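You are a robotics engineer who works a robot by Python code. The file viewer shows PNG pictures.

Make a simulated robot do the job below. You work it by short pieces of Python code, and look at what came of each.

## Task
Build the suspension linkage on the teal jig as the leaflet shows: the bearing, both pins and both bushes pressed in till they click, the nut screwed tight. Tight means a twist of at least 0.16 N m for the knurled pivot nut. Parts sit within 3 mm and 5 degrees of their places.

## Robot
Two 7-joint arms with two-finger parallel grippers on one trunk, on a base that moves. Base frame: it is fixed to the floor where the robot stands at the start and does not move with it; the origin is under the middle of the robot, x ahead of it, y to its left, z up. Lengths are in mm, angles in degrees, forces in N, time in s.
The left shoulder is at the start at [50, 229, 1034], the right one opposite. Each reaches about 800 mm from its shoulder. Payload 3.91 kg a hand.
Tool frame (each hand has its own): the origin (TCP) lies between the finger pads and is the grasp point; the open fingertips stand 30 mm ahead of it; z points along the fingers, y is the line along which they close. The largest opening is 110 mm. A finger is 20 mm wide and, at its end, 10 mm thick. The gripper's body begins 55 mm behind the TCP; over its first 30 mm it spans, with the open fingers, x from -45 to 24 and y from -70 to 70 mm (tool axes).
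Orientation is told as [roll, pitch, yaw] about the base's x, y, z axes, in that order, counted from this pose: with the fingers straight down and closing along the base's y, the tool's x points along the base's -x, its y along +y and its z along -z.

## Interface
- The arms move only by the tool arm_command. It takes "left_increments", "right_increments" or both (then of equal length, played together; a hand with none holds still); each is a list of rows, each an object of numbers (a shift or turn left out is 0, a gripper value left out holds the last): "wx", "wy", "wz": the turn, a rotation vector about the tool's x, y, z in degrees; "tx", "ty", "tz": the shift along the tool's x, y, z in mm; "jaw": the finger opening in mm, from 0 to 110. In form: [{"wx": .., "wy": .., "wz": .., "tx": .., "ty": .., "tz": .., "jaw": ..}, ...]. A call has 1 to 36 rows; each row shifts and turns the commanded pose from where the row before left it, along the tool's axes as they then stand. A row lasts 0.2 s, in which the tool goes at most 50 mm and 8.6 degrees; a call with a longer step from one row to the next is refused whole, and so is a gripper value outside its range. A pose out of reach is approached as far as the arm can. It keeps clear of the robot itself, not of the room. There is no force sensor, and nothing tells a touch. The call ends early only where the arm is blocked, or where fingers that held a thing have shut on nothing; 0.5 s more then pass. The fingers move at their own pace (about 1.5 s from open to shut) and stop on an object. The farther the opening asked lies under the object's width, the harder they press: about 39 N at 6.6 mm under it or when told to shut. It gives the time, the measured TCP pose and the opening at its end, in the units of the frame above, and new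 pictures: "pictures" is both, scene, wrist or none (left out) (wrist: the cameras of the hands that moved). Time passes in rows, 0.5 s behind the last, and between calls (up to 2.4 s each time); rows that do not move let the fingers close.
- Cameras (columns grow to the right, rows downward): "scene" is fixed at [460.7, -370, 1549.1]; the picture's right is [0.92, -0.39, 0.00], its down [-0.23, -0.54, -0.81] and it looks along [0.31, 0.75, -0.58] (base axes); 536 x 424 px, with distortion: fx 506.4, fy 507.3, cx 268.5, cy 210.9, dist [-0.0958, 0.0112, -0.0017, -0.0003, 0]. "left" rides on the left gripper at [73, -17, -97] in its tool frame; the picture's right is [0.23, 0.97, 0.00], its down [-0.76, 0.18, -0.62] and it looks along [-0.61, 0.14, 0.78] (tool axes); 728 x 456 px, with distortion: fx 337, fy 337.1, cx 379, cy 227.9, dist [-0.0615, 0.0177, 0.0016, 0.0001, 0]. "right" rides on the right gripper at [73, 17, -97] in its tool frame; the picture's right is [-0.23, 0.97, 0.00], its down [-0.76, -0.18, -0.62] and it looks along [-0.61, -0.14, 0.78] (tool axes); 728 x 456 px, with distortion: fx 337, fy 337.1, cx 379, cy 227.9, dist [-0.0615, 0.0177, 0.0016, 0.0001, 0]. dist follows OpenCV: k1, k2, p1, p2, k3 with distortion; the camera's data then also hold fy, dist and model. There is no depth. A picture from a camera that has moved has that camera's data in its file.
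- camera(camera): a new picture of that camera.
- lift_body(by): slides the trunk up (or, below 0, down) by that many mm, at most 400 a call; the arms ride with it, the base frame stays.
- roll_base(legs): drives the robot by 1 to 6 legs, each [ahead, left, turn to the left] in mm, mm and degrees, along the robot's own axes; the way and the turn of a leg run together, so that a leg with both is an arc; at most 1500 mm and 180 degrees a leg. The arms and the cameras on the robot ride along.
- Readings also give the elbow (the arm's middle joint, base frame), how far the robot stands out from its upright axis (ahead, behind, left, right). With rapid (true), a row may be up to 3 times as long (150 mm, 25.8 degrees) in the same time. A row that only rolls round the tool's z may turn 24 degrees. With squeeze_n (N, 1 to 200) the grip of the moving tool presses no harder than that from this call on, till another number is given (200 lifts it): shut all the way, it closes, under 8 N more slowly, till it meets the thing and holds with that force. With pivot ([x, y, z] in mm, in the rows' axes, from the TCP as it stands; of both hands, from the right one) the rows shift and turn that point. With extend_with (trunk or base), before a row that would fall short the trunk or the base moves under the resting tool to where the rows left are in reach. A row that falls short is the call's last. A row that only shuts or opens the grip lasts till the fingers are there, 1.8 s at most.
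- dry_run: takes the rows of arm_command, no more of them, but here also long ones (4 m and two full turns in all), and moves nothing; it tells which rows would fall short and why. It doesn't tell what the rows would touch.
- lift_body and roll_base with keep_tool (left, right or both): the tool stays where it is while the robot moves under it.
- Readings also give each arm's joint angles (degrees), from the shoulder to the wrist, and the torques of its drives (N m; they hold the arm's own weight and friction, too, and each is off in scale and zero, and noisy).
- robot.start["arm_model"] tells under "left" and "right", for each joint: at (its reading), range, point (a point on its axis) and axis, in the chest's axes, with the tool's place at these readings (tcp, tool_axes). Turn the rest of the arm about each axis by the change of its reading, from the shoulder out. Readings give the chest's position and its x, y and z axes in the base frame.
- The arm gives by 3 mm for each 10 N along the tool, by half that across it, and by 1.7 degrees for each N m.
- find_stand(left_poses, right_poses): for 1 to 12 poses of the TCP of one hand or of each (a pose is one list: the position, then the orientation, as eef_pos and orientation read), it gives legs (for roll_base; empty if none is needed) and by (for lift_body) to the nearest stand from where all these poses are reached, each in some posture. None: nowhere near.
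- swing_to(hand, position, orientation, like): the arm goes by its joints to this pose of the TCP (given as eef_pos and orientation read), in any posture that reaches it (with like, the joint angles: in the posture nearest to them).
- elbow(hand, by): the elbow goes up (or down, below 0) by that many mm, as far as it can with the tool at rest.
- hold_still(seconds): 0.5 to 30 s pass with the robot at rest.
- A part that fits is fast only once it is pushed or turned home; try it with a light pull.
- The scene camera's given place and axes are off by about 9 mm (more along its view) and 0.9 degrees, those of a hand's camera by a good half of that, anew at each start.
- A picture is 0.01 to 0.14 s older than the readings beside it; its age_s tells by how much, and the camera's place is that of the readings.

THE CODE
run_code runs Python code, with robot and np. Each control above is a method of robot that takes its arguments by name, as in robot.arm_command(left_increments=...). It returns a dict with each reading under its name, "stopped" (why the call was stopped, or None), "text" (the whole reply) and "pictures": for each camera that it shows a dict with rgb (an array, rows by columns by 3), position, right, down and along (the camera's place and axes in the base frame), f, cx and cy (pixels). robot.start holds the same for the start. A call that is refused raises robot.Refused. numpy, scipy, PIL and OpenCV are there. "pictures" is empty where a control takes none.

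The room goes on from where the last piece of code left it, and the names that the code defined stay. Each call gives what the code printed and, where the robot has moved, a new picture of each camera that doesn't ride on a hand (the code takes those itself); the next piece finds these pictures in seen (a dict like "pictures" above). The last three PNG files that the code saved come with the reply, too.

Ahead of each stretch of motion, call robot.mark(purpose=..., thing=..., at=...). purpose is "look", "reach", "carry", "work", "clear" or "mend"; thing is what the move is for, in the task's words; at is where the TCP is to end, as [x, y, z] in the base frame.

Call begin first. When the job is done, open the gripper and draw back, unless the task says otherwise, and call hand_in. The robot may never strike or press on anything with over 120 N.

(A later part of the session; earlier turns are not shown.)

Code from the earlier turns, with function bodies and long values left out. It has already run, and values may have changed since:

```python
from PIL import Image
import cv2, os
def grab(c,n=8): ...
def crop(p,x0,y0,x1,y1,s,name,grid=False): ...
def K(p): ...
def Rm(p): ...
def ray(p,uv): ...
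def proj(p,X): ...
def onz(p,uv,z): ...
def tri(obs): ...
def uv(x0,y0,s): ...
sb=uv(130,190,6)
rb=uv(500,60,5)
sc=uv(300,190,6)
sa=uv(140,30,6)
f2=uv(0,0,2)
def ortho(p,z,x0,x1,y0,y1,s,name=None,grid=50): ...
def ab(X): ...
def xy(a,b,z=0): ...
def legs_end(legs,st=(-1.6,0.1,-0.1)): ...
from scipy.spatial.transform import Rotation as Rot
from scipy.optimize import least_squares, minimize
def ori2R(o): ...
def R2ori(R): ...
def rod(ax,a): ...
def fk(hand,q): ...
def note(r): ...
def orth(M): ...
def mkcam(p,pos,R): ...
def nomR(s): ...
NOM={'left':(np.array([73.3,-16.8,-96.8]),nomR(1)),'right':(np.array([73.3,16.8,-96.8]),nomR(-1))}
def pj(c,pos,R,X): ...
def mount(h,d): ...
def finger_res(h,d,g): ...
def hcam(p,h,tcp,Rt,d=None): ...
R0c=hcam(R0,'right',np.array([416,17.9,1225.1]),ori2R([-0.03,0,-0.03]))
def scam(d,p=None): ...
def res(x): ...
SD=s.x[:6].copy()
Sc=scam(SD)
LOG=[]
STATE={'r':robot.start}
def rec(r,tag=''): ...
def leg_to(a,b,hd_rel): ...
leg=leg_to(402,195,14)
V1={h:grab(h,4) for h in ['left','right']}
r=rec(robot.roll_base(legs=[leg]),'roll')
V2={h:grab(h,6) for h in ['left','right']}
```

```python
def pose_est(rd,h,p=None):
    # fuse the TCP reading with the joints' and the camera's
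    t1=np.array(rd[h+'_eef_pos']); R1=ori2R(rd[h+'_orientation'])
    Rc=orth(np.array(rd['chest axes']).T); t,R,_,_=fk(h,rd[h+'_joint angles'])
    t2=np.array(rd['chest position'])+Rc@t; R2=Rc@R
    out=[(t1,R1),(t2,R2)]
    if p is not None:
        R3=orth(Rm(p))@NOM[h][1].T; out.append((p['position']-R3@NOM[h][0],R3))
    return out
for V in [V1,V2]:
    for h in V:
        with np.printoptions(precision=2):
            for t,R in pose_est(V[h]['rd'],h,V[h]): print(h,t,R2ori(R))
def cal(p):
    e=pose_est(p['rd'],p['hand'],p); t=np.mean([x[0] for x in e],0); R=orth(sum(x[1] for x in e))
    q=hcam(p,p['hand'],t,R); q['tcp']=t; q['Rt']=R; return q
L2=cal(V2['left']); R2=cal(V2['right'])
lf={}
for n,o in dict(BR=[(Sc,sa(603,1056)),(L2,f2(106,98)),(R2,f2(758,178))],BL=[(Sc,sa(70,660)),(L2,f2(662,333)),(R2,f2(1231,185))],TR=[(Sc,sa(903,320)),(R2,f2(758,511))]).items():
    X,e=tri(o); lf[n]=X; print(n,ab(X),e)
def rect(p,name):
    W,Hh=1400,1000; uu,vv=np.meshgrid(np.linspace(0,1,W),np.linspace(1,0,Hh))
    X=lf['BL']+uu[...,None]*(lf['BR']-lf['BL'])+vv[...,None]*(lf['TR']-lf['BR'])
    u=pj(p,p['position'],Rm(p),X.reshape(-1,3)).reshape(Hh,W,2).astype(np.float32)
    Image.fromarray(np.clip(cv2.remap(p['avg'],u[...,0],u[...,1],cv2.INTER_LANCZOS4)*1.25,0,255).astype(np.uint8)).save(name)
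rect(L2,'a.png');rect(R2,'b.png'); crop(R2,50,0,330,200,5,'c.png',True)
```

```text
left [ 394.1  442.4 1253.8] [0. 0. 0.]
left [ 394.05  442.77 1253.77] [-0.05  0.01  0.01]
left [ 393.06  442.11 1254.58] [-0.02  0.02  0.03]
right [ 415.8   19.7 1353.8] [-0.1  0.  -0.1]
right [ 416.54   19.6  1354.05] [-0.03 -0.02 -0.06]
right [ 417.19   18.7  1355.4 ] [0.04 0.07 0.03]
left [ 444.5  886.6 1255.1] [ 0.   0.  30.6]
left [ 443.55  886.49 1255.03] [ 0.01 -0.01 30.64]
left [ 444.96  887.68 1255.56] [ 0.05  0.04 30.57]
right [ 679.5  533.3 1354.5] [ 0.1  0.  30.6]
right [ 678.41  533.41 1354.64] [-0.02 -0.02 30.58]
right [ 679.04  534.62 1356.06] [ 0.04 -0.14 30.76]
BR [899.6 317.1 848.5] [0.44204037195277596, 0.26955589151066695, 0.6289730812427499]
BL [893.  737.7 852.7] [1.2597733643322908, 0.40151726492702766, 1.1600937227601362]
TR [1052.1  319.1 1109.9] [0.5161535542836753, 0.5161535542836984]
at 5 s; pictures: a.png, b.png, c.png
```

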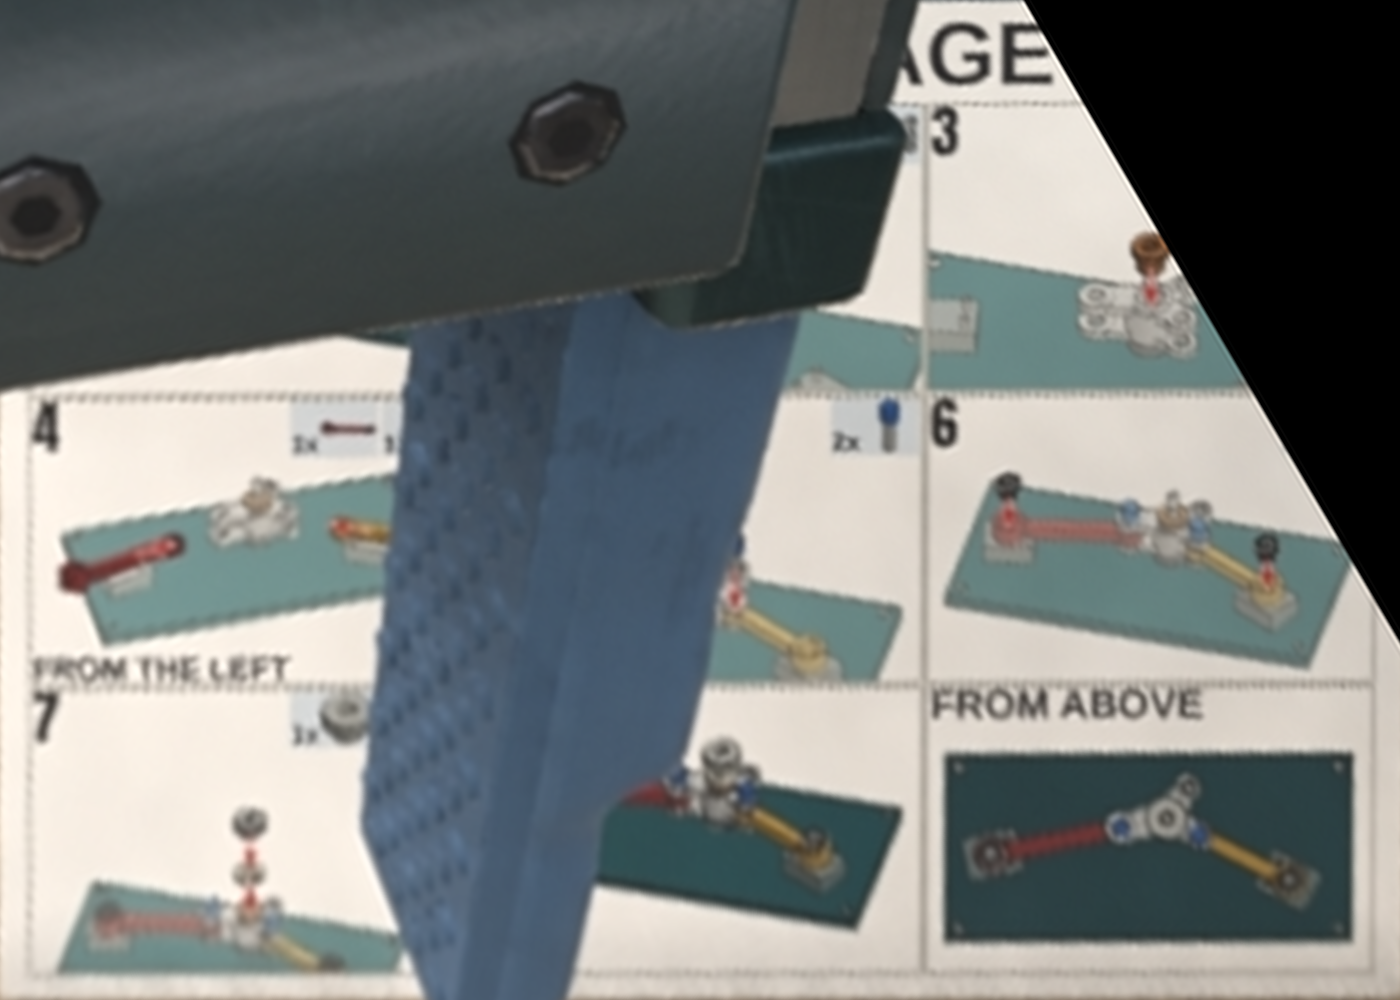

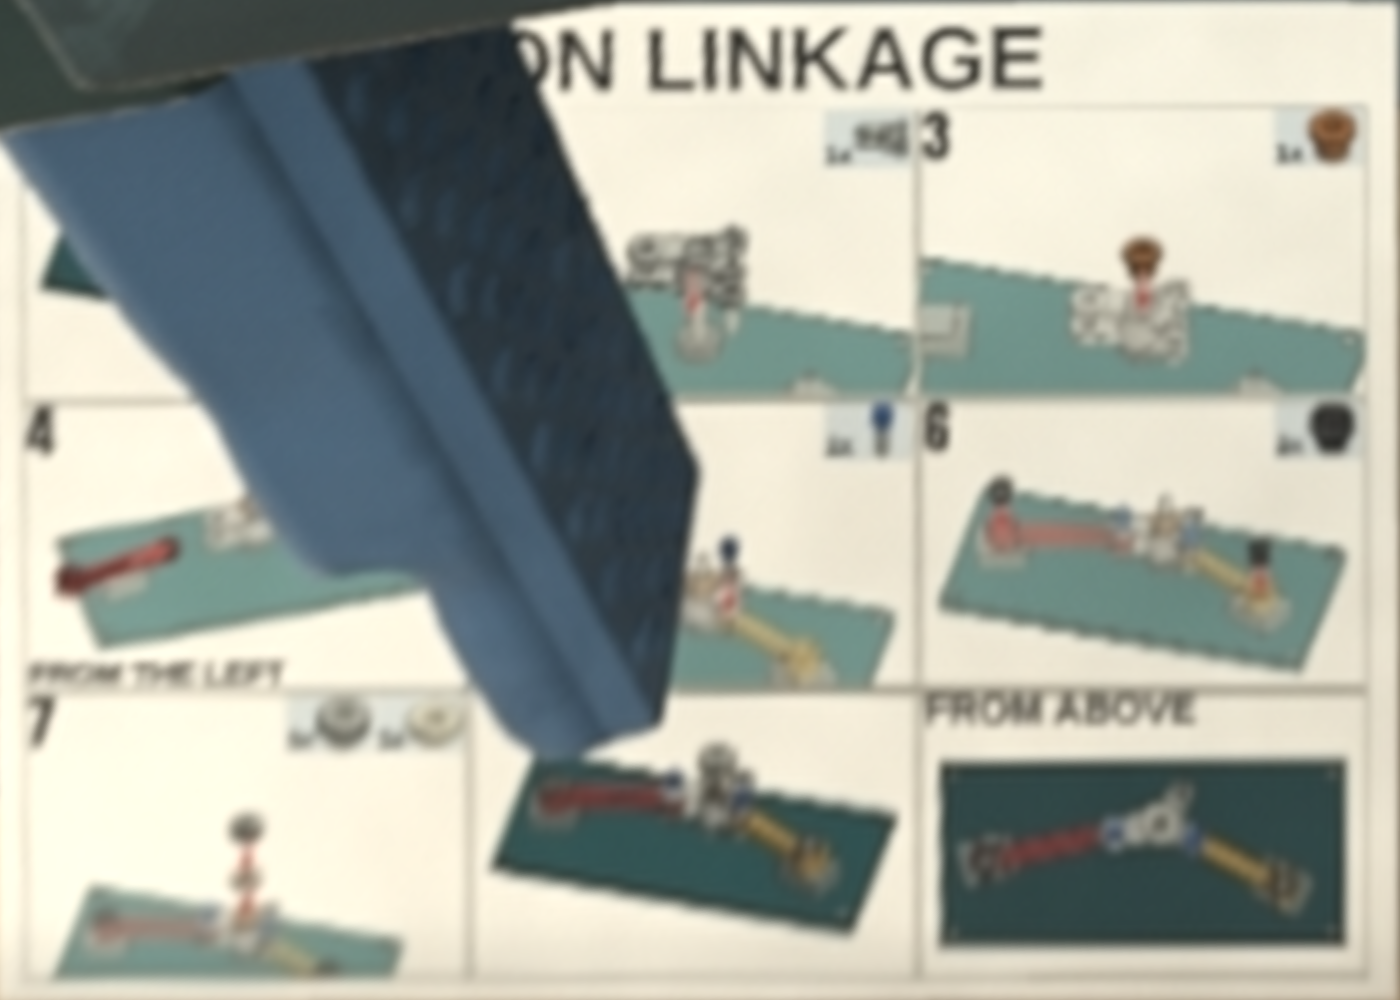

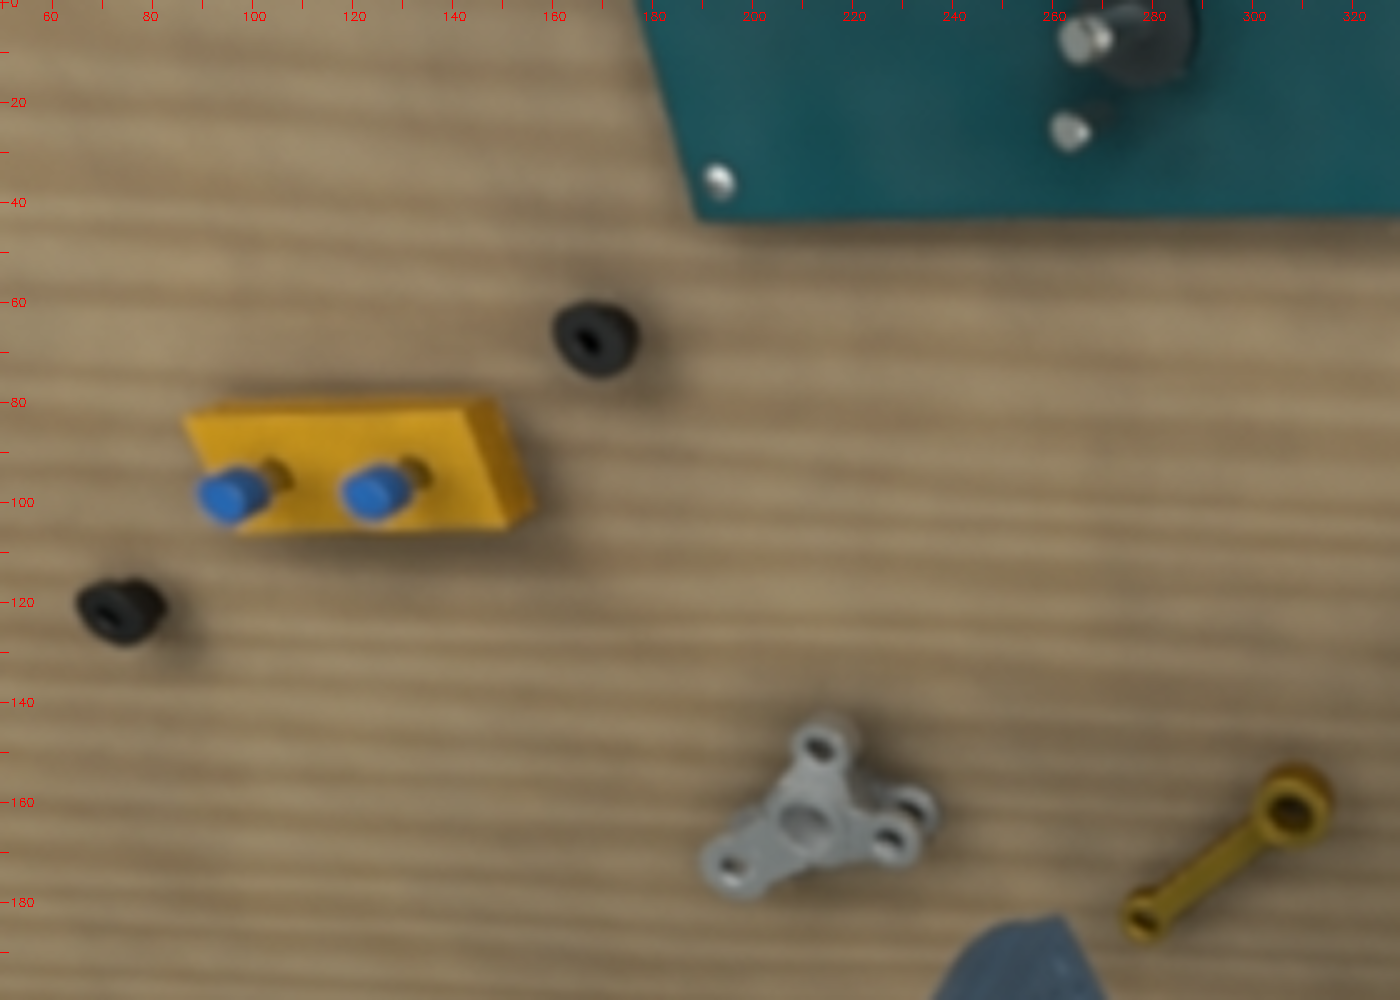

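```python
r2=uv(50,0,5)
W={}
for n,o in dict(
 rock_c=[(Sc,sc(525,301)),(R2,r2(803,824))],rock_a=[(Sc,sc(466,257)),(R2,r2(890,840))],rock_b=[(Sc,sc(637,331)),(R2,r2(733,869))],rock_t=[(Sc,sc(436,336)),(R2,r2(819,748))],
 gold_big=[(Sc,sc(143,93)),(R2,r2(1289,813))],gold_small=[(Sc,sc(366,134)),(R2,r2(1142,918))],
 bush1=[(Sc,sc(219,609)),(R2,r2(588,341))],bush2=[(Sc,sc(992,879)),(R2,r2(110,614))],
 pin1=[(Sc,sc(508,610)),(R2,r2(366,496))],pin2=[(Sc,sc(643,707)),(R2,r2(222,499))],
 stud=[(Sc,sb(613,240)),(R0c,rb(838,700)),(R2,r2(1077,42))],post=[(Sc,sb(713,328)),(R0c,rb(700,716)),(R2,r2(1066,132))],
 scrFR=[(Sc,sb(1001,591)),(R2,r2(719,182))],cFR=[(Sc,sb(1057,600)),(R2,r2(699,224))]).items():
    X,e=tri(o); W[n]=X; print(n,X,ab(X),np.round(e,1))
def ang(v): return np.degrees(np.arctan2(v[1],v[0]))
for k in 'abt': v=W['rock_'+k]-W['rock_c']; print(k,ang(v),np.hypot(*v[:2]))
v=W['post']-W['stud'];print(ang(v),np.hypot(*v[:2]))
v=W['gold_small']-W['gold_big'];print(ang(v),np.hypot(*v[:2]))
# ---- motion helpers
CMD={h:[cal(V2[h])['tcp'],cal(V2[h])['Rt']] for h in V2}
YAW={'left':30.6,'right':30.6}
def rows_from(start,poses,jaws=None):
    p,R=start; rows=[]
    for i,(q,Q) in enumerate(poses):
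        t=R.T@(q-p); w=Rot.from_matrix(R.T@Q).as_rotvec(degrees=True)
        row=dict(tx=t[0],ty=t[1],tz=t[2],wx=w[0],wy=w[1],wz=w[2]); row={k:round(float(v),4) for k,v in row.items()}
        if jaws is not None and jaws[i] is not None: row['jaw']=float(jaws[i])
        rows.append(row); p,R=q,Q
    return rows
def plan(start,wps,v=40,w=8.2,blend=25,ease=True):
    # wps: (pos,R); polyline with rounded corners, eased at both ends
    P=[np.array(start[0],float)];Rs=[start[1]];T=[0.]
    for q,Q in wps:
        q=np.array(q,float); d=np.linalg.norm(q-P[-1]); a=np.degrees(Rot.from_matrix(Rs[-1].T@Q).magnitude())
        T.append(T[-1]+max(d/v,a/w,1e-3));P.append(q);Rs.append(Q)
    P=np.array(P);T=np.array(T)
    from scipy.spatial.transform import Slerp
    sl=Slerp(T,Rot.from_matrix(np.array(Rs)))
    def lin(t): return np.array([np.interp(t,T,P[:,k]) for k in range(3)])
    def pos(t):
        for i in range(1,len(T)-1):
            l0=np.linalg.norm(P[i]-P[i-1]);l1=np.linalg.norm(P[i+1]-P[i])
            t0=T[i]-(T[i]-T[i-1])*min(.45,blend/max(l0,1e-6)); t1=T[i]+(T[i+1]-T[i])*min(.45,blend/max(l1,1e-6))
            if t0<t<t1:
                u=.5*(t-t0)/(T[i]-t0) if t<T[i] else .5+.5*(t-T[i])/(t1-T[i])
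                return (1-u)**2*lin(t0)+2*u*(1-u)*P[i]+u*u*lin(t1)
        return lin(t)
    n=max(1,int(np.ceil(T[-1]+(1 if ease and T[-1]>0.6 else 0))))
    wt=np.ones(n)
    if ease and n>2: wt[0]=.55; wt[-1]=.45
    ts=np.minimum(np.cumsum(wt)/wt.sum()*T[-1],T[-1])
    return [(pos(t),sl(t).as_matrix()) for t in ts]
def Y(psi): return ori2R([0,0,psi])
def dry(h,wps,**k):
    ps=plan(CMD[h],wps,**k)
    if len(ps)>36:
        idx=np.linspace(0,len(ps)-1,36).astype(int); ps=[ps[i] for i in idx]
    r=robot.dry_run(**{h+'_increments':rows_from(CMD[h],ps)}); print(len(ps),r['text']); return r
c=W['rock_c']
r=dry('right',[([c[0],c[1],980],Y(-40)),([c[0],c[1],890],Y(-40)),([c[0],c[1],990],Y(-50)),([850,340,1000],Y(-140)),([693,379,990],Y(-238)),([693,379,915],Y(-238))])
print(r.keys())
```

```text
rock_c [995.3 287.  876.8] [1035.8   -7.5  876.8] [1.6 1.6]
rock_a [993.5 319.5 873.6] [1043.3   24.1  873.6] [0.5 0.5]
rock_b [1023.8  259.6  875.5] [1055.4  -41.8  875.5] [0.6 0.6]
rock_t [963.3 290.4 870. ] [1006.1    4.9  870. ] [0.6 0.6]
gold_big [943.5 466.9 861.7] [1037.3  179.7  861.7] [0.4 0.4]
gold_small [1012.8  416.3  855.8] [1089.3  111.5  855.8] [0.8 0.8]
bush1 [835.3 210.5 864.7] [860.7 -35.4 864.7] [0.4 0.4]
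bush2 [987.3  26.9 862.3] [ 954.3 -254.6  862.3] [0.8 0.8]
pin1 [896.5 149.4 895.5] [ 902.  -111.4  895.5] [0.9 0.9]
pin2 [911.3 100.9 895. ] [ 902.4 -162.1  895. ] [0.8 0.8]
stud [691.9 377.3 934. ] [770.6 165.2 934. ] [0.9 1.1 0.4]
post [721.7 367.2 895.7] [796.2 147.1 895.7] [0.2 0.8 0.7]
scrFR [774.  251.9 859.5] [813.7  21.7 859.5] [0.4 0.4]
cFR [789.7 244.  856.4] [826.5   9.7 856.4] [0.2 0.2]
a 93.10759455721015 32.5137597680128
b -43.81060694197942 39.506235142702856
t 173.82945917385945 32.15297147970714
-18.769319410272807 31.437605550029723
-36.16024481545553 85.76439442073583
36 every row is in reach
dict_keys(['stopped', 'text', 'every row is in reach', 'pictures'])
at 5 s; pictures: scene
```

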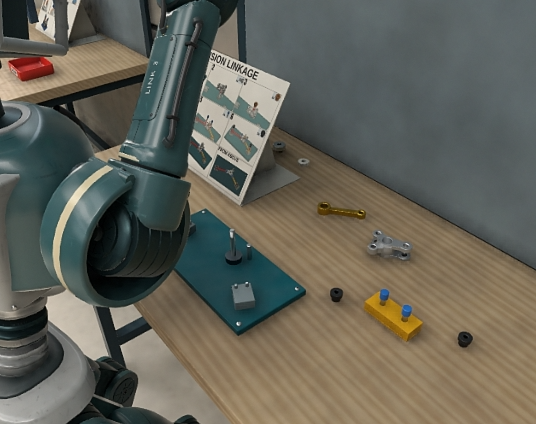

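```python
VIEWS=[]
def go(h,wps,jaw=None,tag='',extra=None,jaw_at=0,quiet=False,**k):
    ps=plan(CMD[h],wps,**k); jaws=[None]*len(ps)
    if jaw is not None: jaws[min(jaw_at,len(ps)-1)]=jaw
    rows=rows_from(CMD[h],ps,jaws)
    for i in range(0,len(rows),36):
        r=rec(robot.arm_command(**{h+'_increments':rows[i:i+36]},**(extra or {})),tag)
        if r['stopped']: print('STOPPED',r['stopped']); print(r['text']); CMD[h]=[np.array(r[h+'_eef_pos']),ori2R(r[h+'_orientation'])]; return r
    CMD[h]=[ps[-1][0].copy(),ps[-1][1].copy()]; LOG[-1][1]['cmd']={k:[v[0].copy(),v[1].copy()] for k,v in CMD.items()}
    if not quiet: show(h,r)
    return r
def show(h,r):
    known=set(robot.start.keys())
    ex=[l for l in r['text'].split('\n') if l.split(':')[0] not in known]
    print(f"t={r['t']} cmd",CMD[h][0],R2ori(CMD[h][1]),'meas-cmd',np.array(r[h+'_eef_pos'])-CMD[h][0],r[h+'_orientation'],'gap',r[h+'_finger_gap'],'\n   q',r[h+'_joint angles'],'tq',r[h+'_joint torques'],'elbow',r[h+'_elbow'],'chest',r['chest position'],ex)
def look(h,name='a.png',n=6):
    p=grab(h,n); p['rd']=LOG[-1][1]; p['hand']=h; p['cmd']=[CMD[h][0].copy(),CMD[h][1].copy()]; p=cal(p); VIEWS.append(p)
    with np.printoptions(precision=2): print('view',len(VIEWS)-1,[ (t-CMD[h][0],Rot.from_matrix(R@CMD[h][1].T).as_rotvec(degrees=True)) for t,R in pose_est(p['rd'],h,dict(p,**{k:grab_raw[k] for k in ['position','right','down','along']}))])
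    if name: crop(p,0,0,728,340,2,name)
    return p
_grab=grab
def grab(c,n=8):
    global grab_raw
    p=_grab(c,n); grab_raw=dict(p); p['raw']={k:p[k] for k in ['position','right','down','along']}; return p
def cal(p):
    e=pose_est(p['rd'],p['hand'],p.get('raw',p)); t=np.mean([x[0] for x in e],0); R=orth(sum(x[1] for x in e))
    q=hcam(p,p['hand'],t,R); q['tcp']=t; q['Rt']=R; q['raw']=p.get('raw',{k:p[k] for k in ['position','right','down','along']}); return q
robot.mark(purpose='reach',thing='rocker',at=[998,284,888])
r=go('right',[([998,284,965],Y(-46))],jaw=62,v=48)
v=look('right')
```

```text
t=8.4 cmd [998. 284. 965.] [  0.   0. -46.] meas-cmd [ 0.5 -0.5  0.5] [0.0, 0.2, -46.2] gap 62.7 
   q [107.0, 43.9, -123.2, 67.7, -69.9, 75.7, -85.6] tq [13.57, -1.89, 5.96, -2.35, 0.0, -0.16, 0.11] elbow [787.8, 79.3, 1219.8] chest [330.5, 306.0, 1164.9] ["right joints allow a turn about the tool's z of: [260.0, -80.0]"]
view 0 [(array([ 0.5, -0.5,  0.5]), array([ 0.14,  0.14, -0.2 ])), (array([-0.55, -2.  ,  0.5 ]), array([ 0.12,  0.19, -0.15])), (array([-0.87, -1.53,  0.7 ]), array([0.08, 0.16, 0.05]))]
at 8 s; pictures: scene, a.png
```

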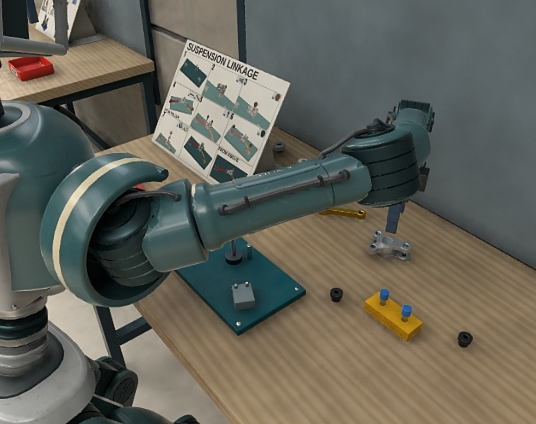

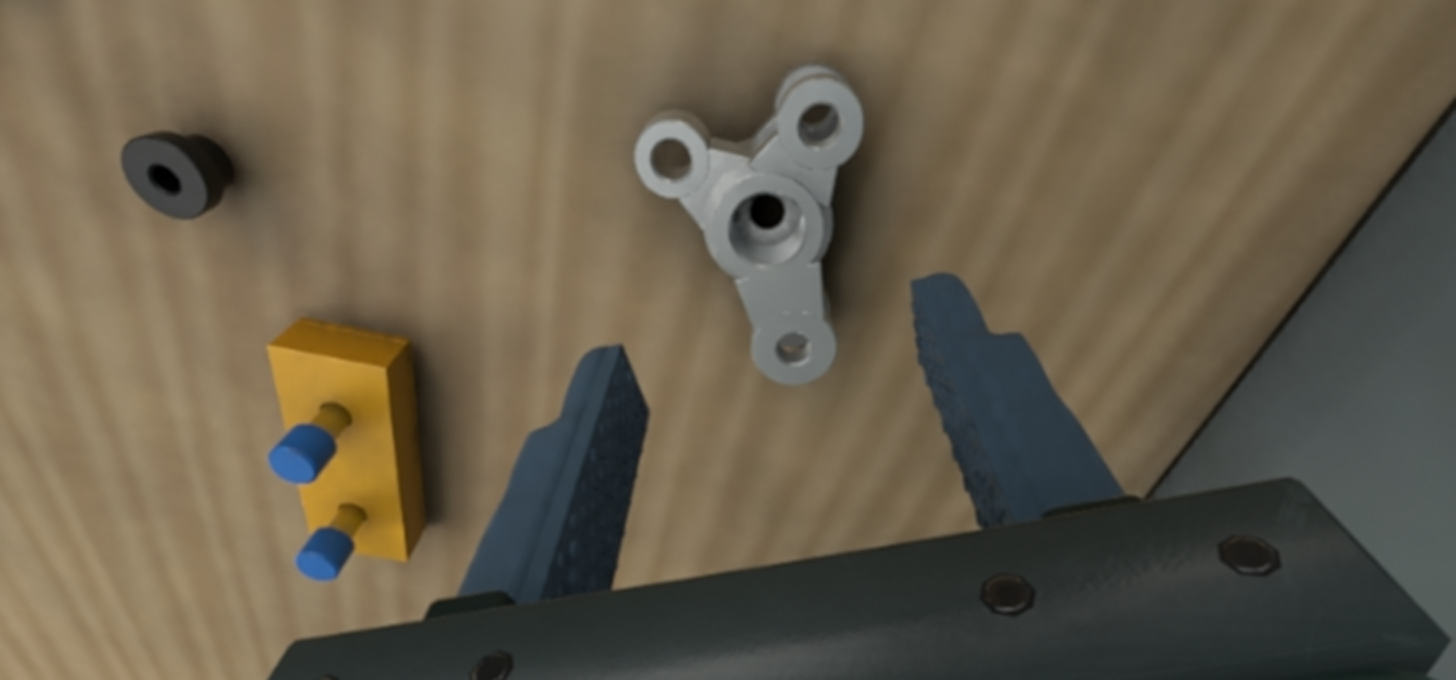

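```python
crop(v,305,22,445,202,6,'a.png',True)
_=ortho(v,874,945,1045,240,340,10,'b.png',grid=10)
S1=grab('scene',6); S1=scam(SD,S1); crop(S1,355,180,435,270,10,'c.png',True)
```

```text
at 8 s; pictures: a.png, b.png, c.png
```

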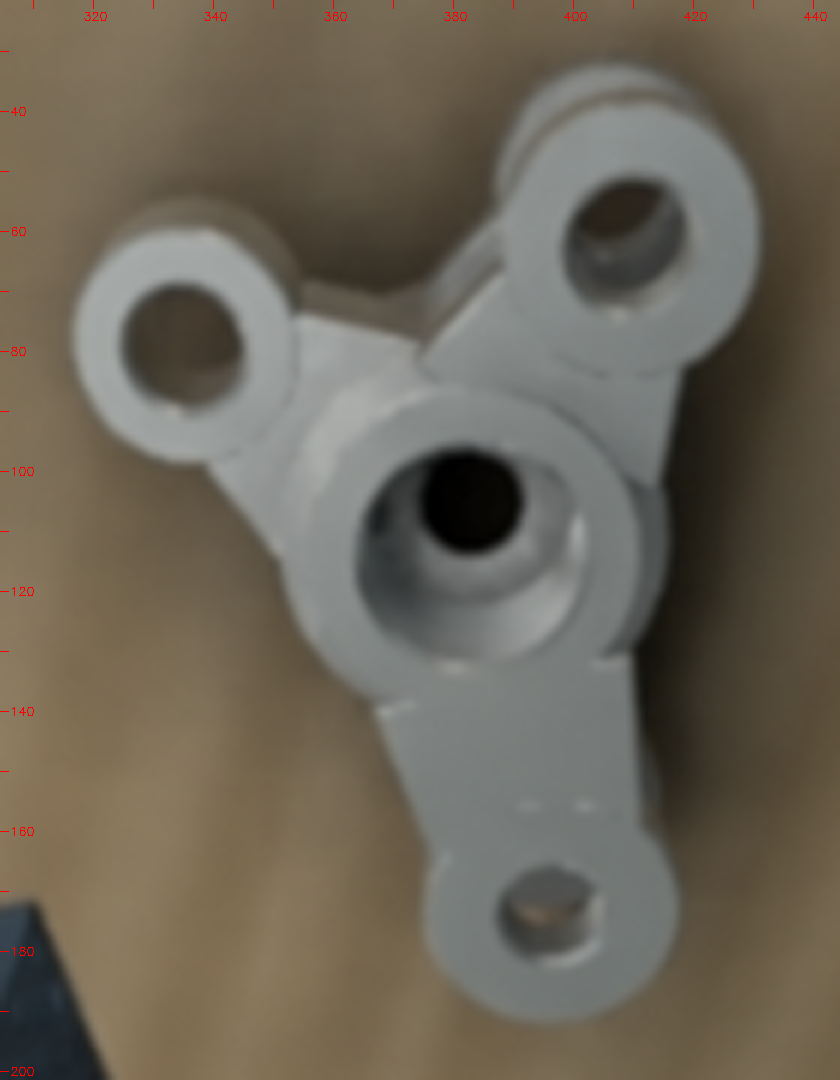

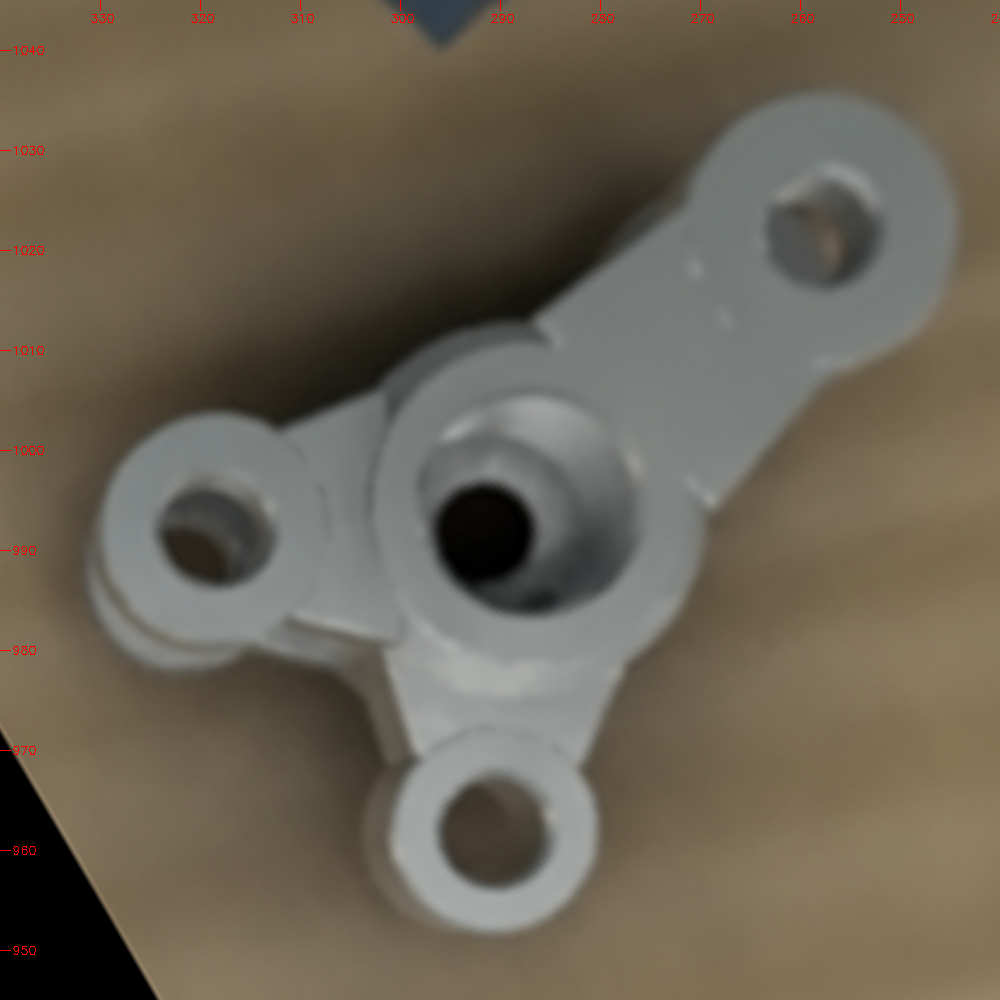

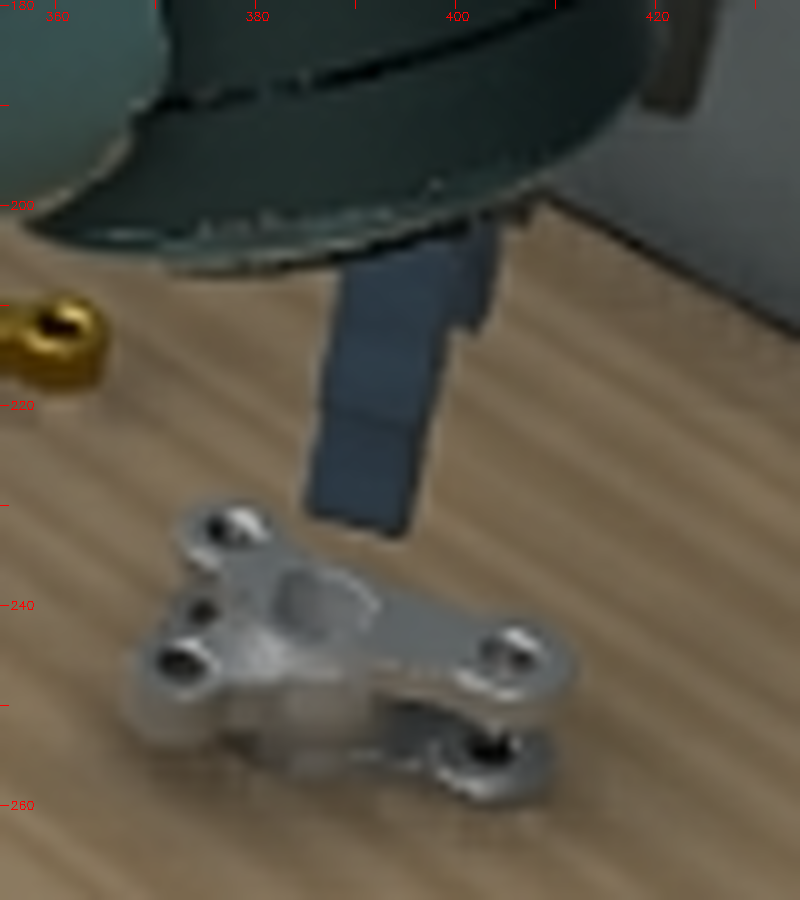

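```python
from scipy.ndimage import map_coordinates, gaussian_filter1d
def P2(p,X): return pj(p,p['position'],Rm(p),np.array(X,float))
def samp(p,u):
    return np.stack([map_coordinates(p['avg'][...,c],[u[...,1],u[...,0]],order=3 if False else 1,mode='nearest') for c in range(3)],-1)
def fitc(p,c,r,arcs=None,win=(2.5,1.5,1.2),fixr=False,pol=0,Rp=None,minrel=0.25):
    # fit a circle lying in the plane through c (axes Rp) to colour edges
    c=np.array(c,float); Rp=np.eye(3) if Rp is None else Rp
    an=np.radians(np.arange(0,360,4.) if arcs is None else np.concatenate([np.arange(a,b,4.) for a,b in arcs]))
    D=np.stack([np.cos(an),np.sin(an),0*an],1)@Rp.T
    for w in win:
        s=np.arange(-w-.6,w+.61,.05)
        X=c+D[:,None]*(r+s)[None,:,None]
        u=P2(p,X.reshape(-1,3)).reshape(len(an),len(s),2); I=samp(p,u)
        mmpx=np.linalg.norm(c-p['position'])/p['f']
        g=gaussian_filter1d(I,.6*mmpx/.05,axis=1,order=1,mode='nearest'); m=np.linalg.norm(g,axis=2)
        if pol: m=m*(np.sign(g.sum(2))==pol)
        m=m[:,12:-12]; ss=s[12:-12]; k=m.argmax(1); mag=m.max(1)
        ins=(u[...,0].min(1)>0)&(u[...,1].min(1)>0)&(u[...,0].max(1)<p['avg'].shape[1]-1)
        ok=(k>0)&(k<len(ss)-1)&ins&(mag>minrel*np.percentile(mag,70))
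        E=(D*(r+ss[k])[:,None])[ok]; E2=(E@Rp)[:,:2]
        f=lambda x: np.hypot(E2[:,0]-x[0],E2[:,1]-x[1])-(r if fixr else x[2])
        so=least_squares(f,[0,0,r],loss='soft_l1',f_scale=.2*mmpx); so=least_squares(f,so.x,loss='cauchy',f_scale=.3*mmpx)
        Ew=c+E; c=c+Rp@np.array([so.x[0],so.x[1],0]); r=r if fixr else so.x[2]
    inl=np.abs(so.fun)<.6*mmpx
    return dict(c=c,r=r,uv=P2(p,c)[0],e=P2(p,Ew),inl=inl,n=int(inl.sum()),N=len(an),rms=float(np.sqrt(np.mean(so.fun[inl]**2))),Rp=Rp)
def circ(c,r,Rp=np.eye(3),n=60):
    t=np.linspace(0,2*np.pi,n); return np.array(c)+r*np.stack([np.cos(t),np.sin(t),0*t],1)@Rp.T
def over(p,box,s,name,fits=(),lines=(),gain=1.,dots=()):
    x0,y0,x1,y1=box
    a=cv2.resize(np.clip(p['avg']*gain,0,255).astype(np.uint8)[y0:y1,x0:x1],None,fx=s,fy=s,interpolation=cv2.INTER_CUBIC)
    T=lambda u:((np.array(u)-[x0,y0]+.5)*s*16-8).astype(np.int32)
    for f in fits:
        for e,i in zip(T(f['e']),f['inl']): cv2.circle(a,tuple(int(z) for z in e),20,(0,255,0) if i else (255,0,0),-1,cv2.LINE_AA,4)
    for l in lines: cv2.polylines(a,[T(P2(p,l))],False,(255,0,255),1,cv2.LINE_AA,4)
    for d in dots: cv2.circle(a,tuple(int(z) for z in T(P2(p,d))[0]),32,(255,0,0),-1,cv2.LINE_AA,4)
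    Image.fromarray(a).save(name)
def pf(n,f): print(n,np.round(f['c'],2).tolist(),'r %.2f n %d/%d rms %.2f'%(f['r'],f['n'],f['N'],f['rms']))
F={}
for n,c,r,arcs in [('cb',[994.6,287,874],11,None),('hub',[994.6,287,874],16.3,[(-5,120),(215,255)]),('eb',[1022,257.5,874],13.4,[(-175,80)]),('ea',[992.3,318.5,874],11.4,[(-30,210)]),('et',[963,290,870],10.5,[(50,300)]),('ht',[963,290,870],5.8,None),('bore',[994.6,287,858],5.6,None)]:
    F[n]=fitc(v,c,r,arcs,win=(1.5,1,.8)); pf(n,F[n])
over(v,(305,22,445,202),6,'a.png',F.values())
for n,k,o in [('c','cb',[(Sc,sc(525,301)),(R2,r2(803,824))]),('a','ea',[(Sc,sc(466,257)),(R2,r2(890,840))]),('b','eb',[(Sc,sc(637,331)),(R2,r2(733,869))]),('t','ht',[(Sc,sc(436,336)),(R2,r2(819,748))])]:
    print(n,tri(o+[(v,F[k]['uv'])]),tri(o[1:]+[(v,F[k]['uv'])]))
for n,u,o in [('bush1',f2(164,179),(R2,r2(588,341))),('pin1',f2(291,463),(R2,r2(366,496))),('pin2',f2(317,565),(R2,r2(222,499)))]: print(n,tri([(v,u),o]))
```

```text
cb [994.34, 286.65, 874.0] r 10.85 n 54/90 rms 0.14
hub [994.37, 285.7, 874.0] r 16.91 n 33/42 rms 0.17
eb [1021.82, 257.98, 874.0] r 13.83 n 61/64 rms 0.12
ea [992.11, 318.31, 874.0] r 11.56 n 55/60 rms 0.09
et [962.2, 289.43, 870.0] r 10.41 n 61/63 rms 0.09
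ht [961.81, 289.4, 870.0] r 5.71 n 83/90 rms 0.12
bore [994.56, 287.27, 858.0] r 5.37 n 81/90 rms 0.09
c (array([994.6, 287.1, 877. ]), [2.0135672681722445, 1.131235159768095, 0.9223840903034007]) (array([994. , 287.2, 876. ]), [0.04775604734985425, 0.04775604734978464])
a (array([992.7, 318.9, 874.3]), [0.7682191686054367, 0.8342499958156726, 0.858858367109202]) (array([992.4, 319. , 874.1]), [0.7500503858515264, 0.7500503858516188])
b (array([1022.4,  259.2,  876.2]), [1.3059565164874152, 0.8903199518509824, 1.362453550737225]) (array([1019.6,  261.5,  880.6]), [0.5114900305413347, 0.5114900305412066])
t (array([962.5, 290. , 870.8]), [0.9221567792571019, 0.8339840232909798, 0.7898791179680844]) (array([961.9, 290.4, 871.2]), [0.640780234742466, 0.640780234742595])
bush1 (array([833.9, 211.4, 867.8]), [0.7077825153453465, 0.7077825153453586])
pin1 (array([893.9, 151.6, 899.1]), [0.4586897159434889, 0.45868971594350455])
pin2 (array([908.7, 103.6, 899. ]), [0.4231180091536695, 0.4231180091534743])
at 8 s; pictures: a.png
```

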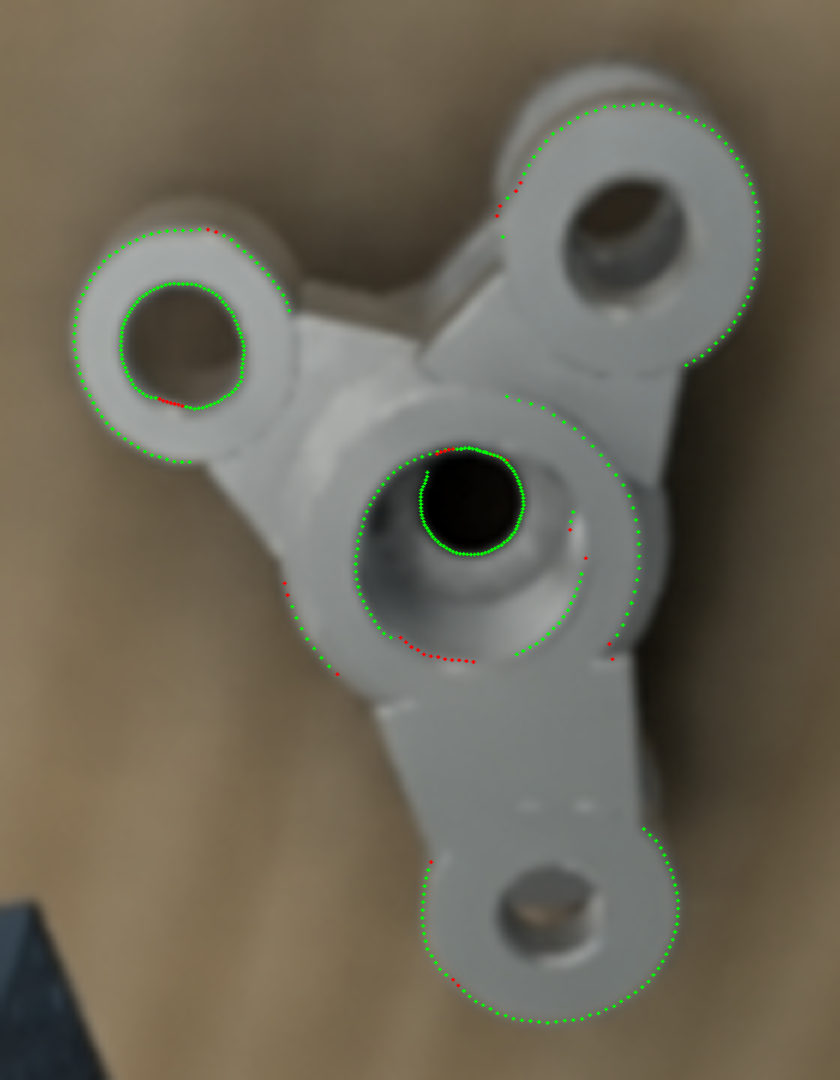

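```python
F0=F; v0=v
r=go('right',[([998.6,283.4,888],Y(-46))],jaw=48,v=30)
v1=look('right')
```

```text
t=9.6 cmd [998.6 283.4 888. ] [  0.   0. -46.] meas-cmd [-0.9 -0.8 -1. ] [0.2, -0.2, -46.2] gap 47.5 
   q [97.8, 42.4, -123.2, 64.9, -72.1, 67.5, -85.8] tq [14.38, -1.11, 5.55, -1.94, -0.13, -0.14, 0.07] elbow [796.8, 86.3, 1183.9] chest [330.5, 306.0, 1164.9] ["right joints allow a turn about the tool's z of: [260.0, -80.0]"]
view 1 [(array([-0.9, -0.8, -1. ]), array([-0.01, -0.28, -0.2 ])), (array([ 0.97, -1.82,  0.66]), array([-0.02, -0.32, -0.3 ])), (array([ 1.35, -1.6 ,  0.78]), array([-0.19, -0.38, -0.12]))]
at 10 s; pictures: scene, a.png
```

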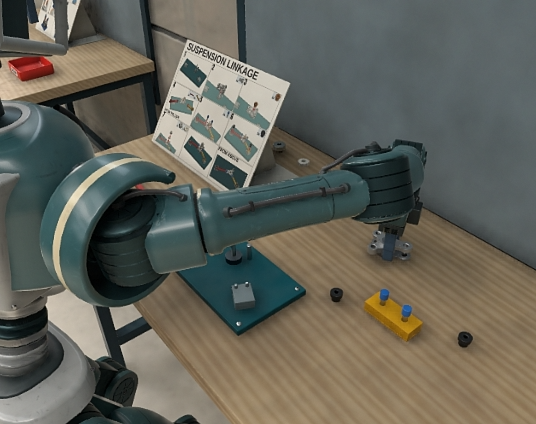

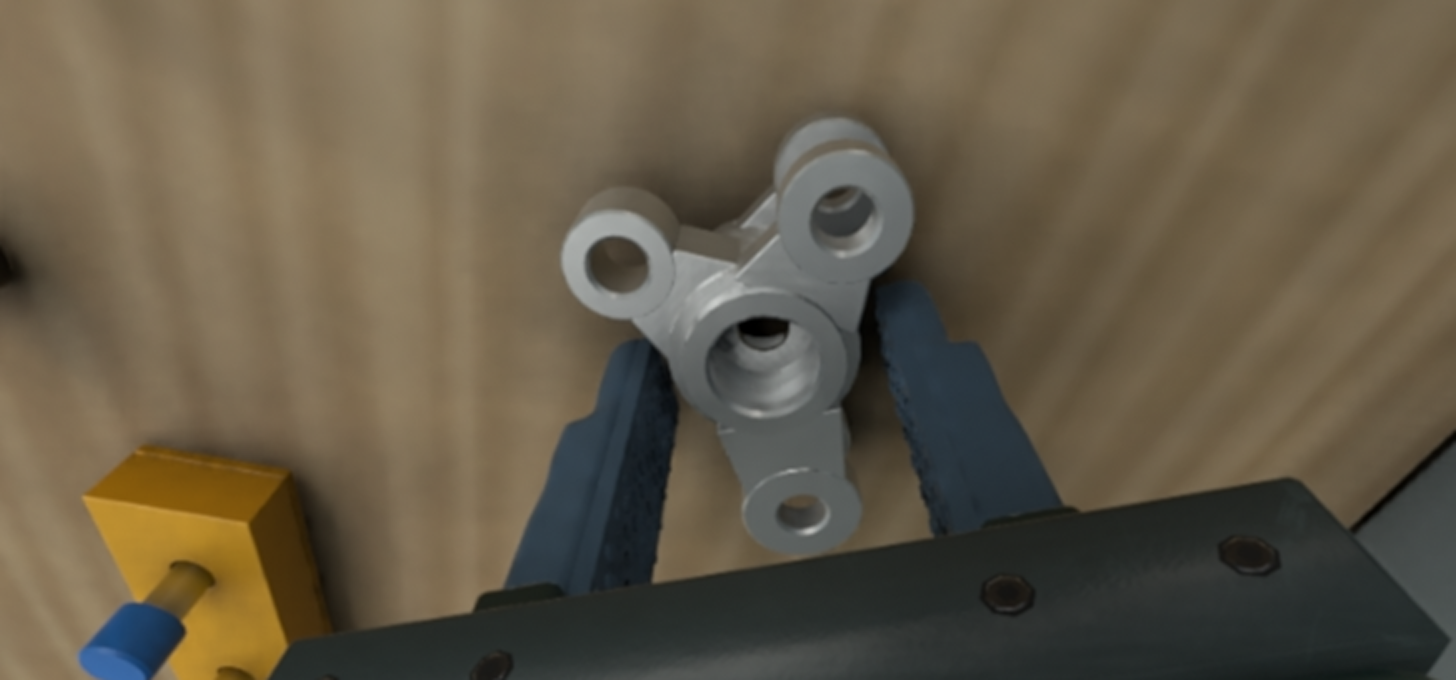

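```python
RK=[('cb',[994,287,876],11,None),('hub',[994,287,876],16.3,[(-5,255)]),('eb',[1020.5,259.5,878],13.6,None),('ea',[992.3,318.5,874],11.4,[(-30,210)]),('et',[962,290,870],10.5,[(50,300)]),('ht',[962,290,870],5.8,None)]
F1={}
for n,c,r,arcs in RK:
    F1[n]=fitc(v1,c,r,arcs,win=(1.5,1,.7)); pf(n,F1[n]); X,e=tri([(v0,F0[n]['uv']),(v1,F1[n]['uv'])]); print('   tri',X,e[0], 'tool',v1['Rt'].T@(F1[n]['c']-v1['tcp']))
over(v1,(270,50,470,285),5,'a.png',F1.values())
```

```text
cb [994.64, 285.97, 876.0] r 11.43 n 69/90 rms 0.09
   tri [992.8 288.9 881.7] 0.04059385943661162 tool [ 6.  -0.5 12.1]
hub [994.6, 286.18, 876.0] r 15.95 n 52/65 rms 0.07
   tri [993.8 287.  877.7] 0.22245178927073903 tool [ 6.2 -0.4 12.1]
eb [1020.58, 258.78, 878.0] r 13.56 n 72/90 rms 0.13
   tri [1019.6  260.6  880.2] 0.2511621740939606 tool [-31.6  -0.6  10.3]
ea [992.06, 317.51, 874.0] r 11.80 n 51/60 rms 0.07
   tri [991.3 318.5 877.2] 0.32245348544252667 tool [30.6 19.5 14.1]
et [961.96, 288.32, 870.0] r 10.49 n 52/63 rms 0.09
   tri [961.9 291.  875.8] 0.13862071560697672 tool [ 30.3 -22.5  17.9]
ht [961.69, 288.78, 870.0] r 5.65 n 72/90 rms 0.09
   tri [961.7 290.3 873.3] 0.06836965352910843 tool [ 30.9 -22.3  17.9]
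at 10 s; pictures: a.png
```

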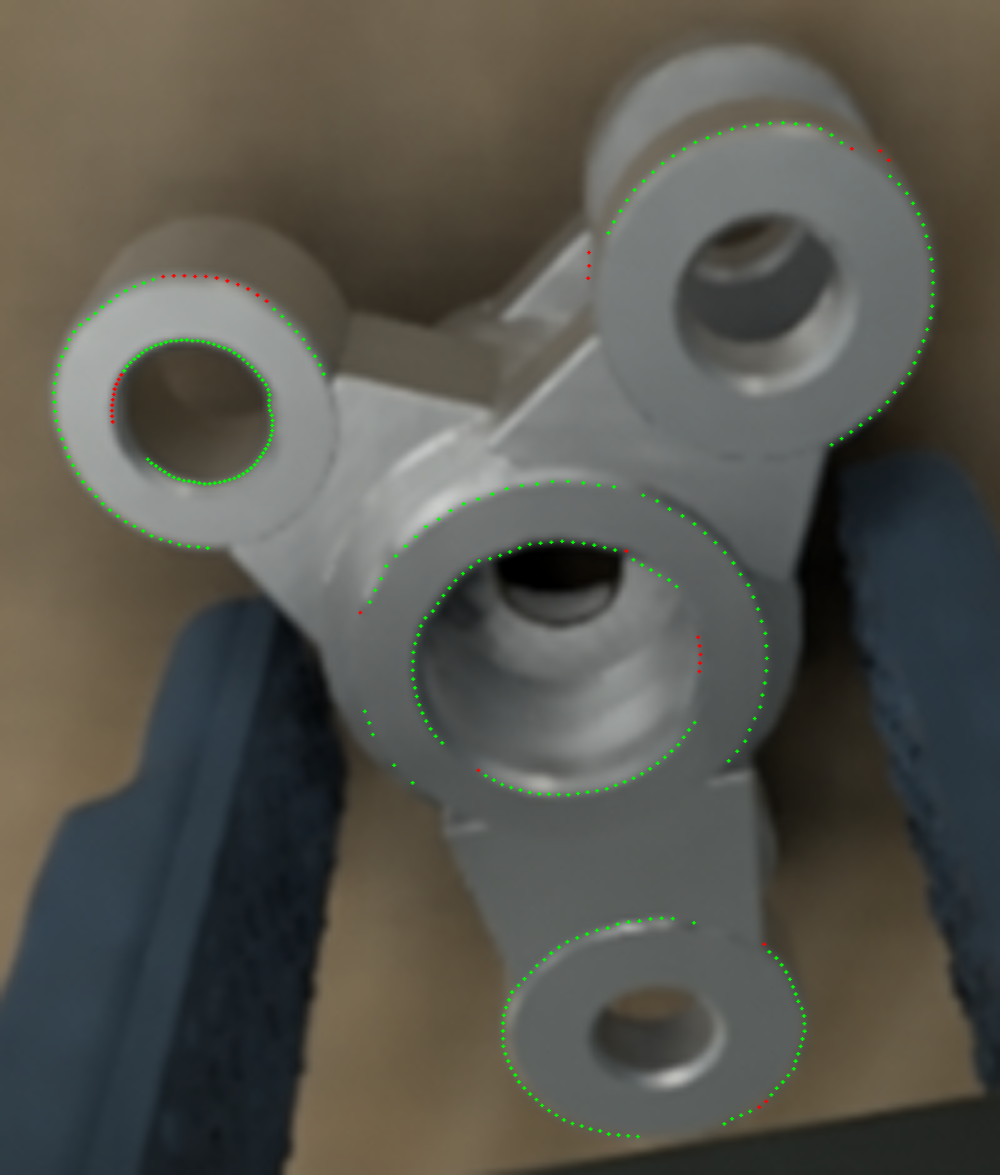

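```python
def grip(h,jaw,tag='grip',**extra):
    r=rec(robot.arm_command(**{h+'_increments':[{'jaw':jaw}]},**extra),tag); LOG[-1][1]['cmd']={k:[v[0].copy(),v[1].copy()] for k,v in CMD.items()}
    if r['stopped']: print('STOPPED',r['stopped'])
    show(h,r); return r
r=grip('right',0)
v2=look('right')
F2={}
for n,c,r_,arcs in RK:
    F2[n]=fitc(v2,c,r_,arcs,win=(2,1,.7)); pf(n,F2[n]); print('   tool',v2['Rt'].T@(F2[n]['c']-v2['tcp']))
```

```text
t=10.4 cmd [998.6 283.4 888. ] [  0.   0. -46.] meas-cmd [-0.8 -0.7 -0.8] [0.0, 0.0, -46.1] gap 35.2 
   q [97.7, 42.3, -123.0, 64.6, -71.8, 67.7, -86.2] tq [14.05, -1.04, 5.58, -2.32, -0.02, -0.05, 0.08] elbow [796.8, 86.3, 1183.9] chest [330.5, 306.0, 1164.8] ["right joints allow a turn about the tool's z of: [260.0, -80.0]"]
view 2 [(array([-0.8, -0.7, -0.8]), array([-0. , -0. , -0.1])), (array([ 0.99, -0.95,  1.06]), array([ 0.15, -0.09, -0.16])), (array([ 1.74, -1.85,  0.63]), array([ 0.1 , -0.06, -0.17]))]
cb [994.26, 285.93, 876.0] r 11.44 n 66/90 rms 0.07
   tool [ 6.1 -1.1 12.3]
hub [994.28, 286.08, 876.0] r 16.01 n 53/65 rms 0.07
   tool [ 6.2 -0.9 12.3]
eb [1020.26, 258.88, 878.0] r 13.48 n 71/90 rms 0.13
   tool [-31.4  -1.   10.3]
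ea [991.71, 317.46, 874.0] r 11.81 n 52/60 rms 0.09
   tool [30.6 19.  14.3]
et [961.69, 288.28, 870.0] r 10.50 n 54/63 rms 0.10
   tool [ 30.4 -22.9  18.3]
ht [961.25, 288.55, 870.0] r 5.72 n 65/90 rms 0.08
   tool [ 30.9 -23.1  18.3]
at 10 s; pictures: scene, a.png
```

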